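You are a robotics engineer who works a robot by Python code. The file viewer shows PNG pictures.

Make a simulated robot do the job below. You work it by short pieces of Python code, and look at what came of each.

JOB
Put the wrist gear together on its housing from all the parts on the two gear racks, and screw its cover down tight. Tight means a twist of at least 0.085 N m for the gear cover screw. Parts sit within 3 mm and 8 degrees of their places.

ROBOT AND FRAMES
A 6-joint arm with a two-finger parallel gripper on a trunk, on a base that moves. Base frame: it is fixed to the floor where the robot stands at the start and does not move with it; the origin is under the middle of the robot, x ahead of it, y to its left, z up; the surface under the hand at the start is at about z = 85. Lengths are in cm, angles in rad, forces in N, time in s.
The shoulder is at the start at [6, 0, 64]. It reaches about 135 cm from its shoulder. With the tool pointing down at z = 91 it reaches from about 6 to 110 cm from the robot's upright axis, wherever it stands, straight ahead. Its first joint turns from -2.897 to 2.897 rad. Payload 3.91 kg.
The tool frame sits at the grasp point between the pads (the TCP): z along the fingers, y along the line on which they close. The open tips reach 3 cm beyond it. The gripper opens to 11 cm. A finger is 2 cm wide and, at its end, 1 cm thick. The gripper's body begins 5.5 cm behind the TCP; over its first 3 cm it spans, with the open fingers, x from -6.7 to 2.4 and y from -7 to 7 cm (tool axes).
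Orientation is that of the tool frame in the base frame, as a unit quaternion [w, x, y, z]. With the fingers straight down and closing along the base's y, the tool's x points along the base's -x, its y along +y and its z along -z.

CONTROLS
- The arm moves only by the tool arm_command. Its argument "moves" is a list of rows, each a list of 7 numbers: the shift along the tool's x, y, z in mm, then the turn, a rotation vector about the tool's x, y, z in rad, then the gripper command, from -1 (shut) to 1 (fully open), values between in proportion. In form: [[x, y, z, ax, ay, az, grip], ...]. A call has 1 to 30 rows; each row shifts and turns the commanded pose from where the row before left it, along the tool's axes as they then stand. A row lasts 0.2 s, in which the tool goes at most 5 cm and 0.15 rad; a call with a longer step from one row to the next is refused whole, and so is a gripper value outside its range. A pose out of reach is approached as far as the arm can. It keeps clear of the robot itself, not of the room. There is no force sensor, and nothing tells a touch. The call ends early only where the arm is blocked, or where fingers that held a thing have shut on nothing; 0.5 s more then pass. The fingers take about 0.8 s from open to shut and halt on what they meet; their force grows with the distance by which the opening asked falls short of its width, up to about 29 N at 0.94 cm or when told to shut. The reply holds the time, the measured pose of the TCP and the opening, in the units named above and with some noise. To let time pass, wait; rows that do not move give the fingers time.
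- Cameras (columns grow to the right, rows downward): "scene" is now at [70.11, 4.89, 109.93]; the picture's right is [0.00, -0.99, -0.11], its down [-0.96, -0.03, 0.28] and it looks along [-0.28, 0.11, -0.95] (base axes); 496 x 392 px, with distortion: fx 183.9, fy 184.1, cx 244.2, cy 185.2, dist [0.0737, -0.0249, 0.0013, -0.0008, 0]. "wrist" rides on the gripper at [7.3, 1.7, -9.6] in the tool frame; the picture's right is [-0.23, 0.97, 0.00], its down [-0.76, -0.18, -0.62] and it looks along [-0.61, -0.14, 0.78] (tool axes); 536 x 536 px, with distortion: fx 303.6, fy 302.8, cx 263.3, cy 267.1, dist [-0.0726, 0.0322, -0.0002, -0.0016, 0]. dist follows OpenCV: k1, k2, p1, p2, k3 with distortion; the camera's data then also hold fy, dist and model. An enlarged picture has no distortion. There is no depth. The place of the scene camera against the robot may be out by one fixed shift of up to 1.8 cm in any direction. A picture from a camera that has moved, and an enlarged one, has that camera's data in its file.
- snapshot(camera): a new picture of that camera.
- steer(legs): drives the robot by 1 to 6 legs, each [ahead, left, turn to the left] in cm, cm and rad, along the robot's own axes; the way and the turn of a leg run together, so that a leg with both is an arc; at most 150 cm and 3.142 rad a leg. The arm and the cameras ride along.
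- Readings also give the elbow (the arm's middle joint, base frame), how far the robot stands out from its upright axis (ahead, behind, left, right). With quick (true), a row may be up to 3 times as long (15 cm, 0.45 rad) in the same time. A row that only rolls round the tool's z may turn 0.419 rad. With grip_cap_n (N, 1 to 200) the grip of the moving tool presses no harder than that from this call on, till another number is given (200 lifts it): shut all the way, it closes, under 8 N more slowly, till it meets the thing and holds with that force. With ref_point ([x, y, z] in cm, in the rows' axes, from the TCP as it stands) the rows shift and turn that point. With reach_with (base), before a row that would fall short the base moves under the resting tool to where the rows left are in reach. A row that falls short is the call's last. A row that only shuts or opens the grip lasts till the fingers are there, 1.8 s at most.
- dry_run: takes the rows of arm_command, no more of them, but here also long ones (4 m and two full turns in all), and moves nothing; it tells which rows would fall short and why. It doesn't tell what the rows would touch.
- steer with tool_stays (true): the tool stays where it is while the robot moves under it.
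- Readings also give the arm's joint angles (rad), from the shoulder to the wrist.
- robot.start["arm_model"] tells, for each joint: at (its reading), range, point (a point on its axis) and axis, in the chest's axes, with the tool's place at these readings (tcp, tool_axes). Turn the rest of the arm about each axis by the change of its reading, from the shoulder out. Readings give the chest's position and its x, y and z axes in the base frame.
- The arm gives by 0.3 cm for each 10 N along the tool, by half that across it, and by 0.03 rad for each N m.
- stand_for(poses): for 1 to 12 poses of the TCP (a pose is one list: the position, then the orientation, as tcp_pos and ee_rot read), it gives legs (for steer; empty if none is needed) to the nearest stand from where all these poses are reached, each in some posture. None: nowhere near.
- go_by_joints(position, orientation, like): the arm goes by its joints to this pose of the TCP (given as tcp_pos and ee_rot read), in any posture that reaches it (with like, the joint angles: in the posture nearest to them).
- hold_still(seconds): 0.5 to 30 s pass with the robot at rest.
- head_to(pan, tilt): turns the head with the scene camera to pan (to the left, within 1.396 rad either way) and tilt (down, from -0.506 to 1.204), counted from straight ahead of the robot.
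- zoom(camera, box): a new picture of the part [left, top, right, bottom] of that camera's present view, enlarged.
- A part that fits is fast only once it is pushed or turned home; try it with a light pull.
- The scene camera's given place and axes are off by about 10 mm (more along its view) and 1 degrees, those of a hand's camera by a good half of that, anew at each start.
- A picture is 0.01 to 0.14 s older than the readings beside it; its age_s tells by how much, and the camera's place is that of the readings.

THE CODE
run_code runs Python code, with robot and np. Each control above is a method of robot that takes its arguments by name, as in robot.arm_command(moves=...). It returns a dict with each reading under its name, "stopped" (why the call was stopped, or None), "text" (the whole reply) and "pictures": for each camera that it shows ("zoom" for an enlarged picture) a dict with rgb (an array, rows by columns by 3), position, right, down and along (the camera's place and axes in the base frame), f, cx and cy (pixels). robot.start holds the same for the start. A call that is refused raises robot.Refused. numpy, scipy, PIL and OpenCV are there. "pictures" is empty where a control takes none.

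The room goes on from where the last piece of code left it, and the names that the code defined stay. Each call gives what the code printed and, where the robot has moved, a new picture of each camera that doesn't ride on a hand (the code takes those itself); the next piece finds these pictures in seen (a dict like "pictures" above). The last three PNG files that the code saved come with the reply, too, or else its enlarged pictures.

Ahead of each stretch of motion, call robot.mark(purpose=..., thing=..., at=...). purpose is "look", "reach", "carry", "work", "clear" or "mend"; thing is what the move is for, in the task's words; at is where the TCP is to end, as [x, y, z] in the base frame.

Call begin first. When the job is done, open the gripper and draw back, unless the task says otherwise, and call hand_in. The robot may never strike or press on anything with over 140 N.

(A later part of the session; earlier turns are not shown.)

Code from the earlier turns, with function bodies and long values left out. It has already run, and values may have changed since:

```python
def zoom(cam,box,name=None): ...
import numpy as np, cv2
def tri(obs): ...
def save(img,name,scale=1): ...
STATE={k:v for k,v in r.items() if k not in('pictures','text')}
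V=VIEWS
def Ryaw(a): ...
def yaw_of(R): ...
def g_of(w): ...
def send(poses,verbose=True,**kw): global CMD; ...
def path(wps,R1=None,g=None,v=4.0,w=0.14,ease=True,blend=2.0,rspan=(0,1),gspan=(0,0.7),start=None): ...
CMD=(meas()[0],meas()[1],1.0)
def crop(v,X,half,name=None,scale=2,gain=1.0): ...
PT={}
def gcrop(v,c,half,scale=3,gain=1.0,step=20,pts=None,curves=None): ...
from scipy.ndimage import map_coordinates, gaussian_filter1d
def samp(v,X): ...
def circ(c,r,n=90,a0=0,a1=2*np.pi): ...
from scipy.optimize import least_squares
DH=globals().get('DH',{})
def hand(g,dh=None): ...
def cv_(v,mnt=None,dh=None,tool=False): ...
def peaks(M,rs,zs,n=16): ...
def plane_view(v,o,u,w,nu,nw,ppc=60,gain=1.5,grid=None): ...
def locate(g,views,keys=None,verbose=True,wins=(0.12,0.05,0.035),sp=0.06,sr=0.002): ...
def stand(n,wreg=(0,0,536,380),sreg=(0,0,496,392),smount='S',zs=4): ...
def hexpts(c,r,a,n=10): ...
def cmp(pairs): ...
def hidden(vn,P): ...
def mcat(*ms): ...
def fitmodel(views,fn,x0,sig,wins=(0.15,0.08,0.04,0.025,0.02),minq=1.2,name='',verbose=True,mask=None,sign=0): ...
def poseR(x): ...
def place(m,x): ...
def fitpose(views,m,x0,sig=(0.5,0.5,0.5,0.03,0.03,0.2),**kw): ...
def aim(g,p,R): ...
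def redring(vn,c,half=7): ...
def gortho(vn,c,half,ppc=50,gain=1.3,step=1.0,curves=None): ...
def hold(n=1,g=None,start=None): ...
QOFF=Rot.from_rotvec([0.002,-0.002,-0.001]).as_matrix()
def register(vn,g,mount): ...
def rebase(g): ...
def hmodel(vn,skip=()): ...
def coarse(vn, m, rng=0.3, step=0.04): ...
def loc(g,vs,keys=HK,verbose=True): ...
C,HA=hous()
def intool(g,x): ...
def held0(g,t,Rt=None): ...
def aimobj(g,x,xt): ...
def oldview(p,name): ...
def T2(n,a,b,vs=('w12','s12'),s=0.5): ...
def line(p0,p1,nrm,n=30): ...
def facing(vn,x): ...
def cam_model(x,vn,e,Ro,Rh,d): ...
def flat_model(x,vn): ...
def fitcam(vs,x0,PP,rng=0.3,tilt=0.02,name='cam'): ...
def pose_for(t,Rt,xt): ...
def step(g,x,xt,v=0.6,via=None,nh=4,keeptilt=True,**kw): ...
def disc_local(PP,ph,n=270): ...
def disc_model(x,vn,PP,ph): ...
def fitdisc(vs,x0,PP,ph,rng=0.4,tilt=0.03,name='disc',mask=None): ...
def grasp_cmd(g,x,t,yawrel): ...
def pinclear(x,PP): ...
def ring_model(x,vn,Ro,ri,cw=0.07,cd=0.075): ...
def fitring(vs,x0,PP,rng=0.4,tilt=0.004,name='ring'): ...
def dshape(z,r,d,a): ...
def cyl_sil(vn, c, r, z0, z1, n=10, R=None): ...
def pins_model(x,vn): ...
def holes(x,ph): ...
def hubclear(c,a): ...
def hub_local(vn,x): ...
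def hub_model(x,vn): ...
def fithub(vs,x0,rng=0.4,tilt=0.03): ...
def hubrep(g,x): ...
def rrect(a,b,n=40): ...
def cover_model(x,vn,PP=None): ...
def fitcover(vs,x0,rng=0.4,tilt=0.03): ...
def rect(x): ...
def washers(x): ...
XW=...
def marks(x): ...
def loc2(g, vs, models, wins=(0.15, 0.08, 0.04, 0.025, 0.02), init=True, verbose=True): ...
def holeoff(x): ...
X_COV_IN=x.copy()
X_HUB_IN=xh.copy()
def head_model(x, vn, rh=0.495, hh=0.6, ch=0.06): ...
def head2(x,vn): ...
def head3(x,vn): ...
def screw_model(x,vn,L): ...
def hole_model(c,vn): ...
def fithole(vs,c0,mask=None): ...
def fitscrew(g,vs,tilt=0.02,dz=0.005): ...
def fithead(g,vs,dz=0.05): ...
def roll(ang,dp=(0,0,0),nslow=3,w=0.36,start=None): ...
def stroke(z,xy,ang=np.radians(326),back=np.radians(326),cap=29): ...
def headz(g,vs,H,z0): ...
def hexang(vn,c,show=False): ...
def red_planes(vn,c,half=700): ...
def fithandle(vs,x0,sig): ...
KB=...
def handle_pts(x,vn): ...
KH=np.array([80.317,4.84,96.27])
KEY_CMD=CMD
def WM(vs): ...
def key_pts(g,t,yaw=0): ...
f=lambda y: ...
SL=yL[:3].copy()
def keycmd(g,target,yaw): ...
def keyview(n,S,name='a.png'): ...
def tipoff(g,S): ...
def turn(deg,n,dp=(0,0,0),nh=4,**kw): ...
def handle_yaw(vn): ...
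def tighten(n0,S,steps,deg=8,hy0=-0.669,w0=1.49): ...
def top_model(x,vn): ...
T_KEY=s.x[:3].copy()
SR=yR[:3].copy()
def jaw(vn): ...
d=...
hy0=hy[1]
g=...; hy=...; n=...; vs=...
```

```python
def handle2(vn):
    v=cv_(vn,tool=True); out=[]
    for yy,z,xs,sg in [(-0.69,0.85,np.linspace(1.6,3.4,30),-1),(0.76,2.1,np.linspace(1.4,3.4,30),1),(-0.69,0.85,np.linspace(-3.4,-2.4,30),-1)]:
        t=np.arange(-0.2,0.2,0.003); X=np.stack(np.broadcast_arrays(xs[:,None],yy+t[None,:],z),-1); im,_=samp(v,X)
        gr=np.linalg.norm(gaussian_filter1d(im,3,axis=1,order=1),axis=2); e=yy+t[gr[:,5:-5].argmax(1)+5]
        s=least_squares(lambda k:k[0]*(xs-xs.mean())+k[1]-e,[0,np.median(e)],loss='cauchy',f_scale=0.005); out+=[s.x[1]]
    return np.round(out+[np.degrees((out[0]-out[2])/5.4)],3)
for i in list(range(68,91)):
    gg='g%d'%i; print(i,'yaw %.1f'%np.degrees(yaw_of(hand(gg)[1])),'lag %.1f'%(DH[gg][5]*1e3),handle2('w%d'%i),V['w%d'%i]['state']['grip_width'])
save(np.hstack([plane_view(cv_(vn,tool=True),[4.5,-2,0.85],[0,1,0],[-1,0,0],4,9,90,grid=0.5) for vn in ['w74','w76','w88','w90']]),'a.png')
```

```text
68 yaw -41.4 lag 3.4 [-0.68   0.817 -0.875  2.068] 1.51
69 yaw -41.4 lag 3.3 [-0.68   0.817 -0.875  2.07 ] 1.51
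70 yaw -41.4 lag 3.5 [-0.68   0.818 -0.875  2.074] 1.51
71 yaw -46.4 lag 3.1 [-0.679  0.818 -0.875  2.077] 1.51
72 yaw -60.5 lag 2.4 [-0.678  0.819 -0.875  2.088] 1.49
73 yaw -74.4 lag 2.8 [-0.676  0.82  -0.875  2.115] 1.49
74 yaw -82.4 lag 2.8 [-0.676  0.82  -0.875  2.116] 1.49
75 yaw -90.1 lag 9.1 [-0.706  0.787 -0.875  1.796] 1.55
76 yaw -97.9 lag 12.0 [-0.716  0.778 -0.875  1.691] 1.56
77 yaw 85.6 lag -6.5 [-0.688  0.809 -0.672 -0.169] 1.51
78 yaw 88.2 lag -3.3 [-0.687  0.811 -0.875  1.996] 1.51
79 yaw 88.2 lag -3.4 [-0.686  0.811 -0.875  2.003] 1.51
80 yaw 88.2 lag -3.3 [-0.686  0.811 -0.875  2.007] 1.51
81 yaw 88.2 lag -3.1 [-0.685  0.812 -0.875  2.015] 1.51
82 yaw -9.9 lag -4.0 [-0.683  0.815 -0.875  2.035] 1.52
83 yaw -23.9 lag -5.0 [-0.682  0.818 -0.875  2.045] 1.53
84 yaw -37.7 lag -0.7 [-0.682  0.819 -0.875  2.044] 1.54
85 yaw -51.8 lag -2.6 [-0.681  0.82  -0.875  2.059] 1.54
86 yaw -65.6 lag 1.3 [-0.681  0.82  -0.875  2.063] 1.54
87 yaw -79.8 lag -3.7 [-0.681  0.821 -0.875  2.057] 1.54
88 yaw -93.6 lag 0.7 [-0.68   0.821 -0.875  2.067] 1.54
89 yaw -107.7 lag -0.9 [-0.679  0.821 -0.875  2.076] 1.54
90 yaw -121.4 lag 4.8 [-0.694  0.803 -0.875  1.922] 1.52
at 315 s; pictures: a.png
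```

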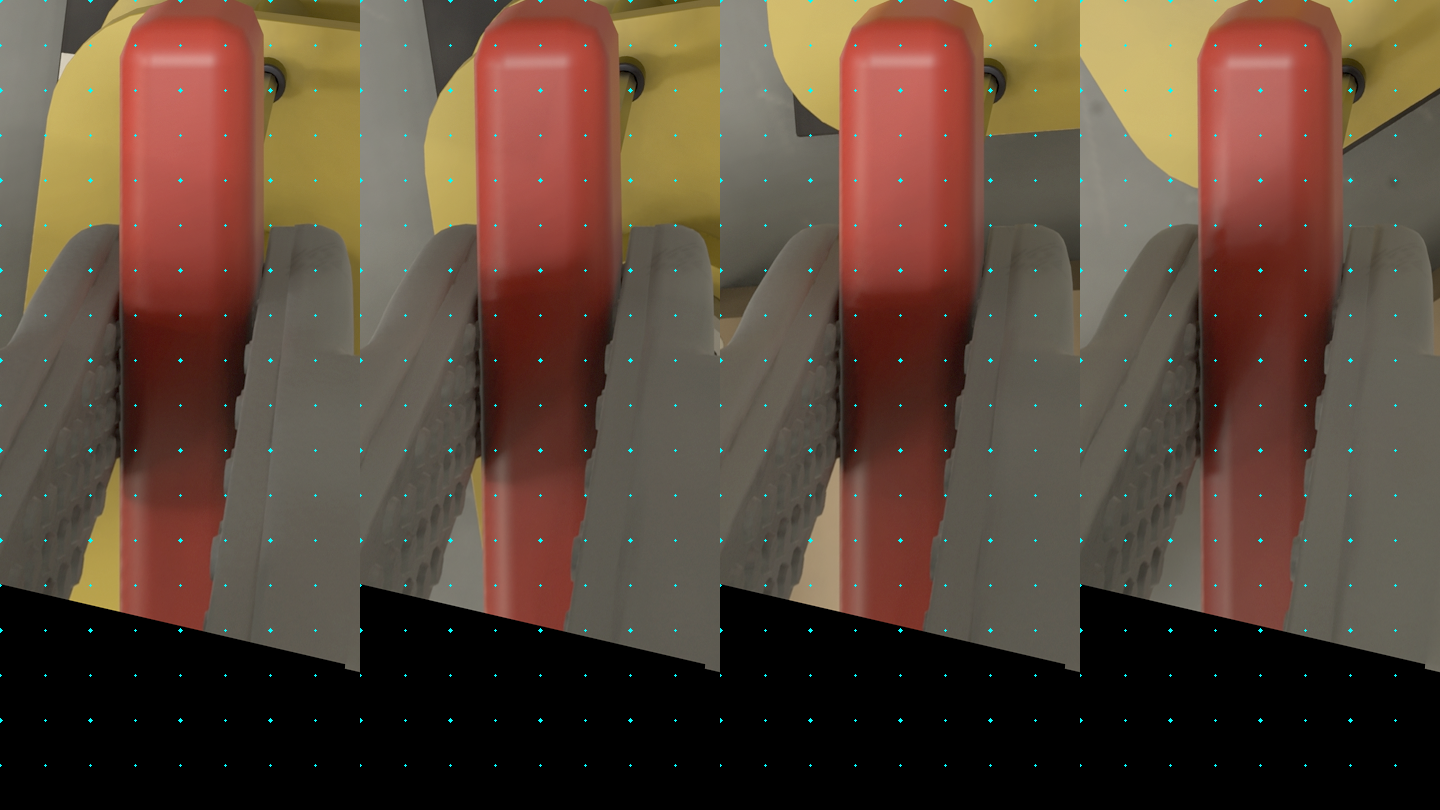

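```python
for n in range(91,95):
    r=turn(7.8,2,nh=3)
    g,vs=keyview(n,SR); h=handle2(vs[0]); print('lag %.1f'%(DH[g][5]*1e3),'delta %.3f'%(-0.679-h[0]),h[:2],jaw(vs[0]))
    if r['stopped'] or -0.679-h[0]>0.075: break
print(r["joints allow a turn about the tool's z of"])
```

```text
t 316.3 tcp [ 60.3   11.09 105.21] err [-0.045 -0.082 -0.083] yaw -2.2528 roterr [-0.    -0.001  0.007] grip 1.52
g91 dh [-0.005 -0.044 -0.129] [ 4.701 -0.993  6.659] tip-screw [ 0.032  0.037 -0.39 ] yaw -129.05 inl 0.38
lag 6.7 delta 0.026 [-0.705  0.792] [ 1.858 -1.838  3.695]
t 317.4 tcp [ 60.29  11.09 105.39] err [-0.055 -0.082  0.097] yaw -2.3854 roterr [0.    0.002 0.011] grip 1.53
g92 dh [ 0.026 -0.065 -0.133] [ 5.383  0.684 10.271] tip-screw [ 0.048  0.021 -0.394] yaw -136.64 inl 0.41
lag 10.3 delta 0.043 [-0.722  0.775] [ 1.852 -1.842  3.694]
t 318.5 tcp [ 60.32  11.1  105.39] err [-0.025 -0.072  0.097] yaw -2.5177 roterr [-0.001  0.004  0.015] grip 1.55
g93 dh [ 0.051 -0.056 -0.138] [ 3.957  3.992 12.844] tip-screw [ 0.039  0.007 -0.399] yaw -144.29 inl 0.43
lag 12.8 delta 0.066 [-0.745  0.843] [ 1.84  -1.849  3.69 ]
t 319.6 tcp [ 60.31  11.1  105.38] err [-0.035 -0.072  0.087] yaw -2.6570 roterr [0.002 0.003 0.011] grip 1.63
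g94 dh [ 0.052 -0.053 -0.142] [ 4.474  1.784 11.715] tip-screw [ 0.072  0.01  -0.403] yaw -152.16 inl 0.45
lag 11.7 delta 0.155 [-0.834  0.799] [ 1.858 -1.852  3.71 ]
[0.0, -5.76]
at 320 s; pictures: scene, a.png
```

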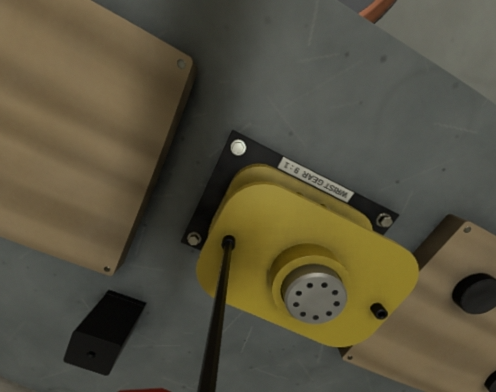

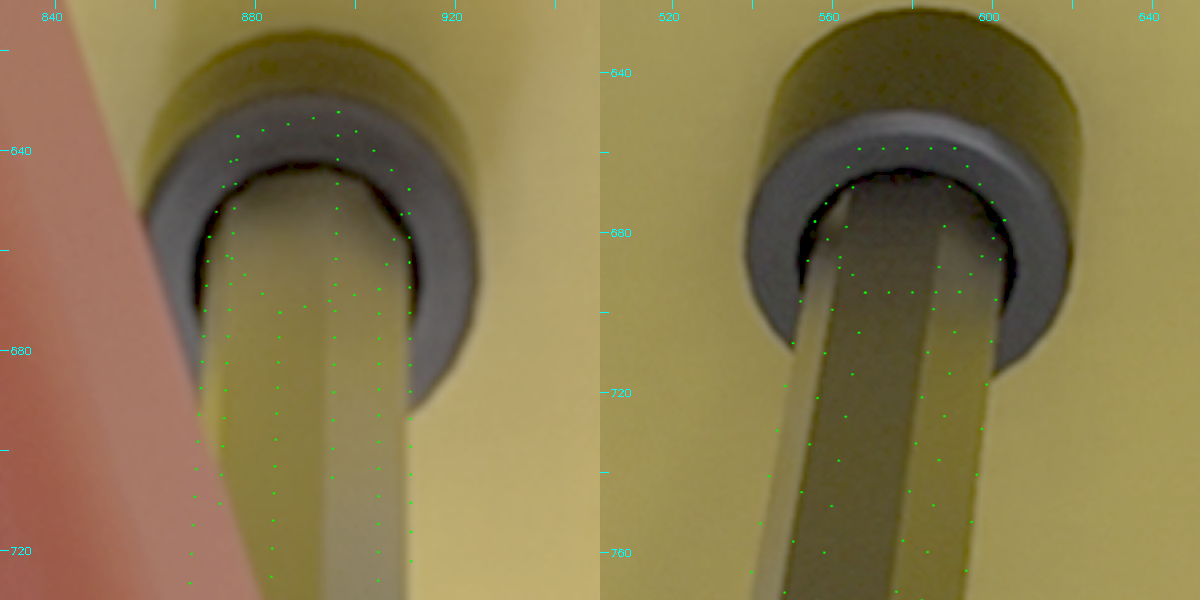

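```python
r=turn(-12,2,nh=2,verbose=False)
robot.mark(purpose='carry',thing='T-handle hex key',at=[KH[0],KH[1],97.9])
p0=CMD[0]; p=KEY_CMD[0]+[0,0,90.12+0.7+12.28-97.85]
a=path([p0+[0,0,1.2]],v=0.6,ease=False); b=path([[p0[0],p0[1],108.5],[p[0],p[1],107.0],p],KEY_CMD[1],v=2.4,blend=1.2,rspan=(0.05,0.9),start=a[-1])
r=send(a+b+hold(4,start=b[-1]),grip_cap_n=29)
g,vs=stand(95,(60,30,420,300),(150,130,496,392),zs=6)
m={vs[0]:circ(PT['rRF'],0.335,40),vs[1]:mcat(circ(PT['rRF'],0.335,40),washers(XW))}
DH[g]=DH['g65'].copy()
save(np.hstack([gcrop(cv_(vn),KB[:3]+[0,0,0.4],h,400/h,3,20,curves=[key_pts(g,T_KEY),circ(KB[:3],0.497,40)[0]]) for vn,h in [(vs[0],100),(vs[1],100)]]),'a.png')
print(crop(cv_(vs[0]),KB[:3]+[0,0,0.4],100)[1],crop(cv_(vs[1]),KB[:3]+[0,0,0.4],100)[1],handle2(vs[0]))
```

```text
t 324.8 tcp [ 80.46   4.67 103.24] err [ 0.027 -0.095 -0.057] yaw -1.5623 roterr [-0.     0.003 -0.   ] grip 1.54
(946, 550) (458, 509) [-0.698  0.806 -0.694 -0.036]
at 325 s; pictures: scene, a.png
```

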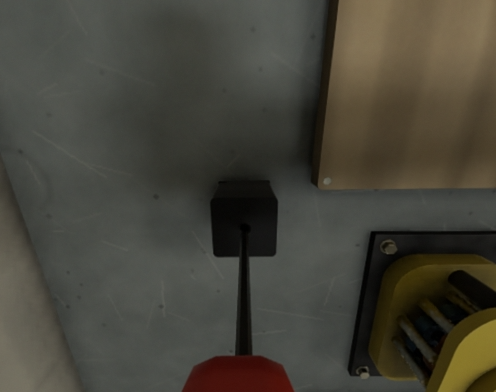

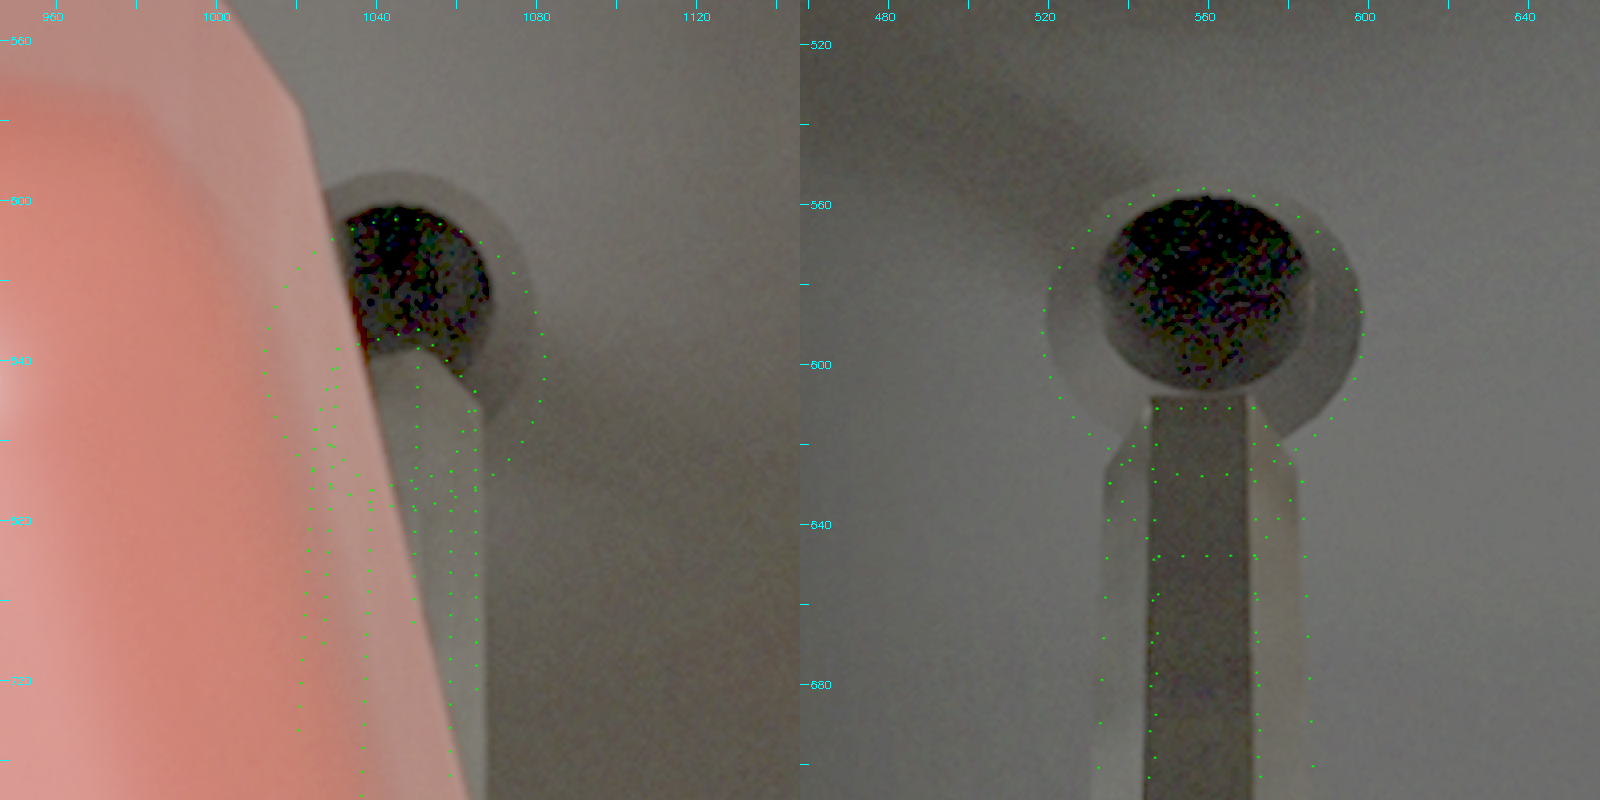

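```python
ow=np.array([946,550]); os_=np.array([458,509])
obsK=[(vs[1],150,os_+np.array([1151-800,396])/4),(vs[1],210,os_+np.array([1247-800,396])/4),(vs[1],90,os_+np.array([1105-800,471])/4),(vs[1],270,os_+np.array([1297-800,469])/4),(vs[0],30,ow+np.array([424,345])/4),(vs[0],90,ow+np.array([483,410])/4)]
p,R=hand(g); s=least_squares(f,[0,0,12.3,0.283]); print(s.x); T_KEY=s.x[:3].copy()
Hh,e=tri([(cv_(vs[0]),ow+np.array([394,312])/4),(cv_(vs[1]),os_+np.array([403,313])/4)]); print(Hh,e)
Hh=fitmodel(vs,lambda c,vn:circ(c,0.497,60),Hh,[.2]*3,wins=(0.06,0.04,0.03),name='block hole',minq=0.2)
d=-tipoff(g,Hh); print(d)
assert np.linalg.norm(d[:2])<0.3
p=np.r_[CMD[0][:2]+d[:2],KEY_CMD[0][2]]
a=path([np.r_[p[:2],CMD[0][2]-0.3],np.r_[p[:2],CMD[0][2]-1.6]],v=0.35,blend=0.1); r=send(a+hold(2,start=a[-1]))
assert abs(STATE['tcp_pos'][2]-CMD[0][2])<0.4
a=path([p],v=0.9); r=send(a+hold(2,start=a[-1]))
z=zoom('scene',[170,190,320,392],'a.png')
```

```text
[ 0.003  0.006 12.245  0.283]
[80.309  4.912 89.828] [0.007997428591918142, 0.007997428591944921]
block hole [80.3135, 4.9081, 89.8659] sd [0.0019, 0.002, 0.0047] inl {'w95': '37/60', 's95': '48/60'}
[-0.01   0.065 -1.009]
t 326.5 tcp [ 80.4    4.64 101.53] err [-0.023 -0.19  -0.167] yaw -1.5623 roterr [-0.     0.003 -0.   ] grip 1.54
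t 328.2 tcp [80.28  4.92 97.94] err [-0.143  0.09  -0.107] yaw -1.5623 roterr [-0.     0.003 -0.   ] grip 1.54
at 328 s; pictures: scene, a.png
```

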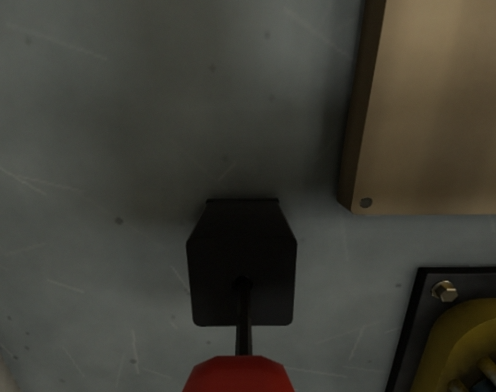

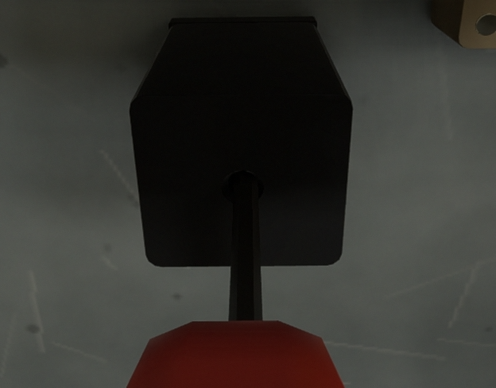

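```python
robot.mark(purpose='clear',thing='T-handle hex key',at=[63,13,112])
p0,R_,_=CMD
a=[(p0,R_,g_of(3.4))]*3; b=path([[p0[0],p0[1],108],[63,13,112]],QOFF@Ryaw(0),1.0,v=2.6,blend=3,rspan=(0.25,0.95),gspan=(0.15,0.8),start=a[-1])
r=send(a+b+hold(3,start=b[-1]))
g,vs=stand(96,(0,0,536,380),(0,0,496,330),zs=5); loc2(g,vs[:1],WM(vs)); loc2(g,vs,WM(vs),init=False,wins=(0.08,0.04,0.025,0.02))
xh=fitmodel(vs,lambda y,vn:marks(y),X_HUB_IN,[.2,.2,.2,.01,.01,.05],wins=(0.08,0.04,0.02),name='hub'); print(xh[:3]-C)
xcv=fitcover(vs,X_COV_IN,0.05); print(xcv[:3]-C,np.degrees(xcv[5]-HA))
for nm,c in [('L',SL),('R',SR)]: fitmodel(vs,top_model,np.r_[c,0,0,0],[.1,.1,.2,.001,.001,.001],wins=(0.06,0.04,0.03,0.02),name=nm,minq=0.4)
save(V[vs[0]]['rgb'],'a.png',0.5); save(V[vs[1]]['rgb'],'b.png',0.6)
```

```text
t 334.0 tcp [ 63.06  12.91 112.  ] err [ 0.06 -0.09  0.  ] yaw -0.0040 roterr [-0.004  0.    -0.003] grip 10.99
world [-0.0433, 0.0308, 0.2648, -0.0026, -0.0021, 0.0027] sd [0.0058, 0.0053, 0.005, 0.0003, 0.0003, 0.0002] inl {'w96': '475/968'}
g96 dh [ 0.063 -0.05  -0.265] [ 2.554  2.137 -2.667]
world [-0.0005, -0.0071, 0.0086, 0.0004, 0.0, 0.0005] sd [0.0039, 0.003, 0.0017, 0.0001, 0.0002, 0.0001] inl {'w96': '467/968', 's96': '479/968'}
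g96 dh [ 0.063 -0.043 -0.273] [ 2.11   2.117 -3.123]
hub [60.2879, 17.4561, 94.9703, 0.0019, 0.0011, 0.532] sd [0.0011, 0.001, 0.0022, 0.002, 0.0018, 0.0008] inl {'w96': '215/216', 's96': '216/216'}
[ 0.024 -0.004  3.672]
cover [60.2764, 17.4271, 92.7619, 0.003, 0.0011, 1.5814] sd [0.0014, 0.0013, 0.0027, 0.0004, 0.0005, 0.0005] inl {'w96': '154/400', 's96': '161/400'}
[ 0.013 -0.033  1.464] -0.18348657971440363
L [60.2027, 23.7893, 93.4013, 0.0, 0.0, -0.0] sd [0.0017, 0.0022, 0.0039, 0.001, 0.001, 0.001] inl {'w96': '81/100', 's96': '94/140'}
R [60.3667, 11.0845, 93.3655, -0.0, 0.0001, 0.0] sd [0.0016, 0.0015, 0.0036, 0.001, 0.001, 0.001] inl {'w96': '88/100', 's96': '126/140'}
at 334 s; pictures: scene, a.png, b.png
```

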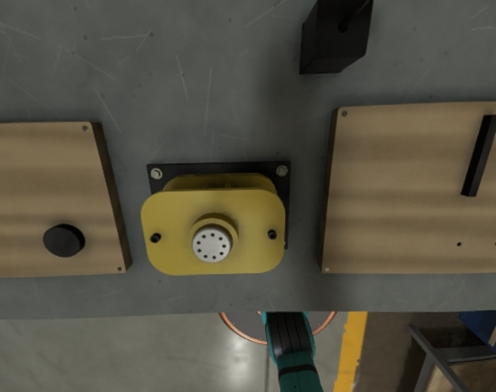

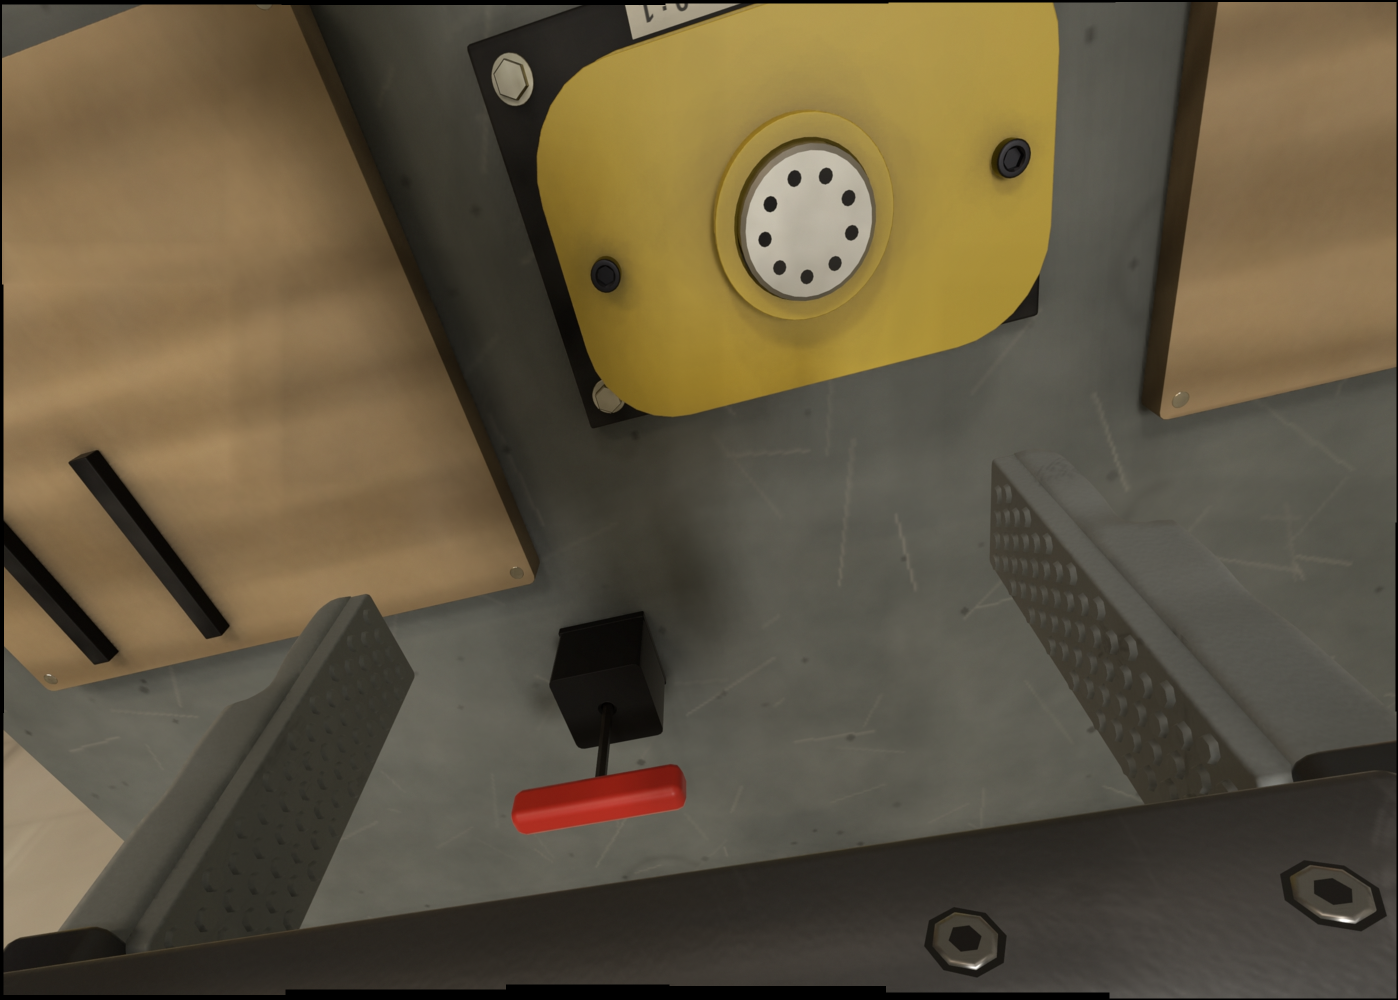

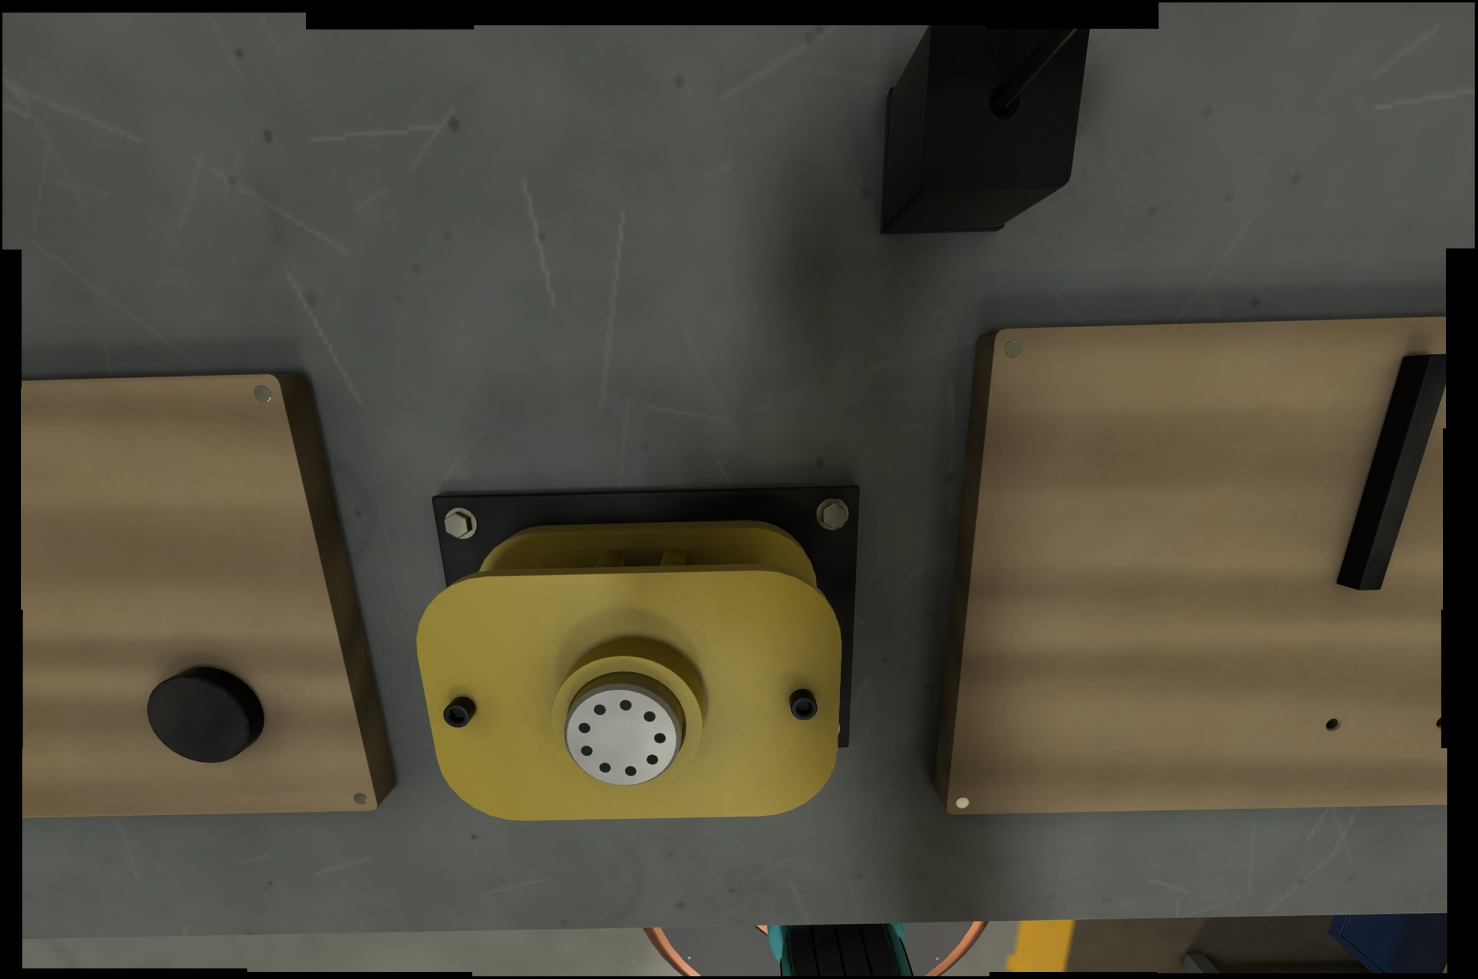

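Request:
hand_in()

```text
Handed in.
```

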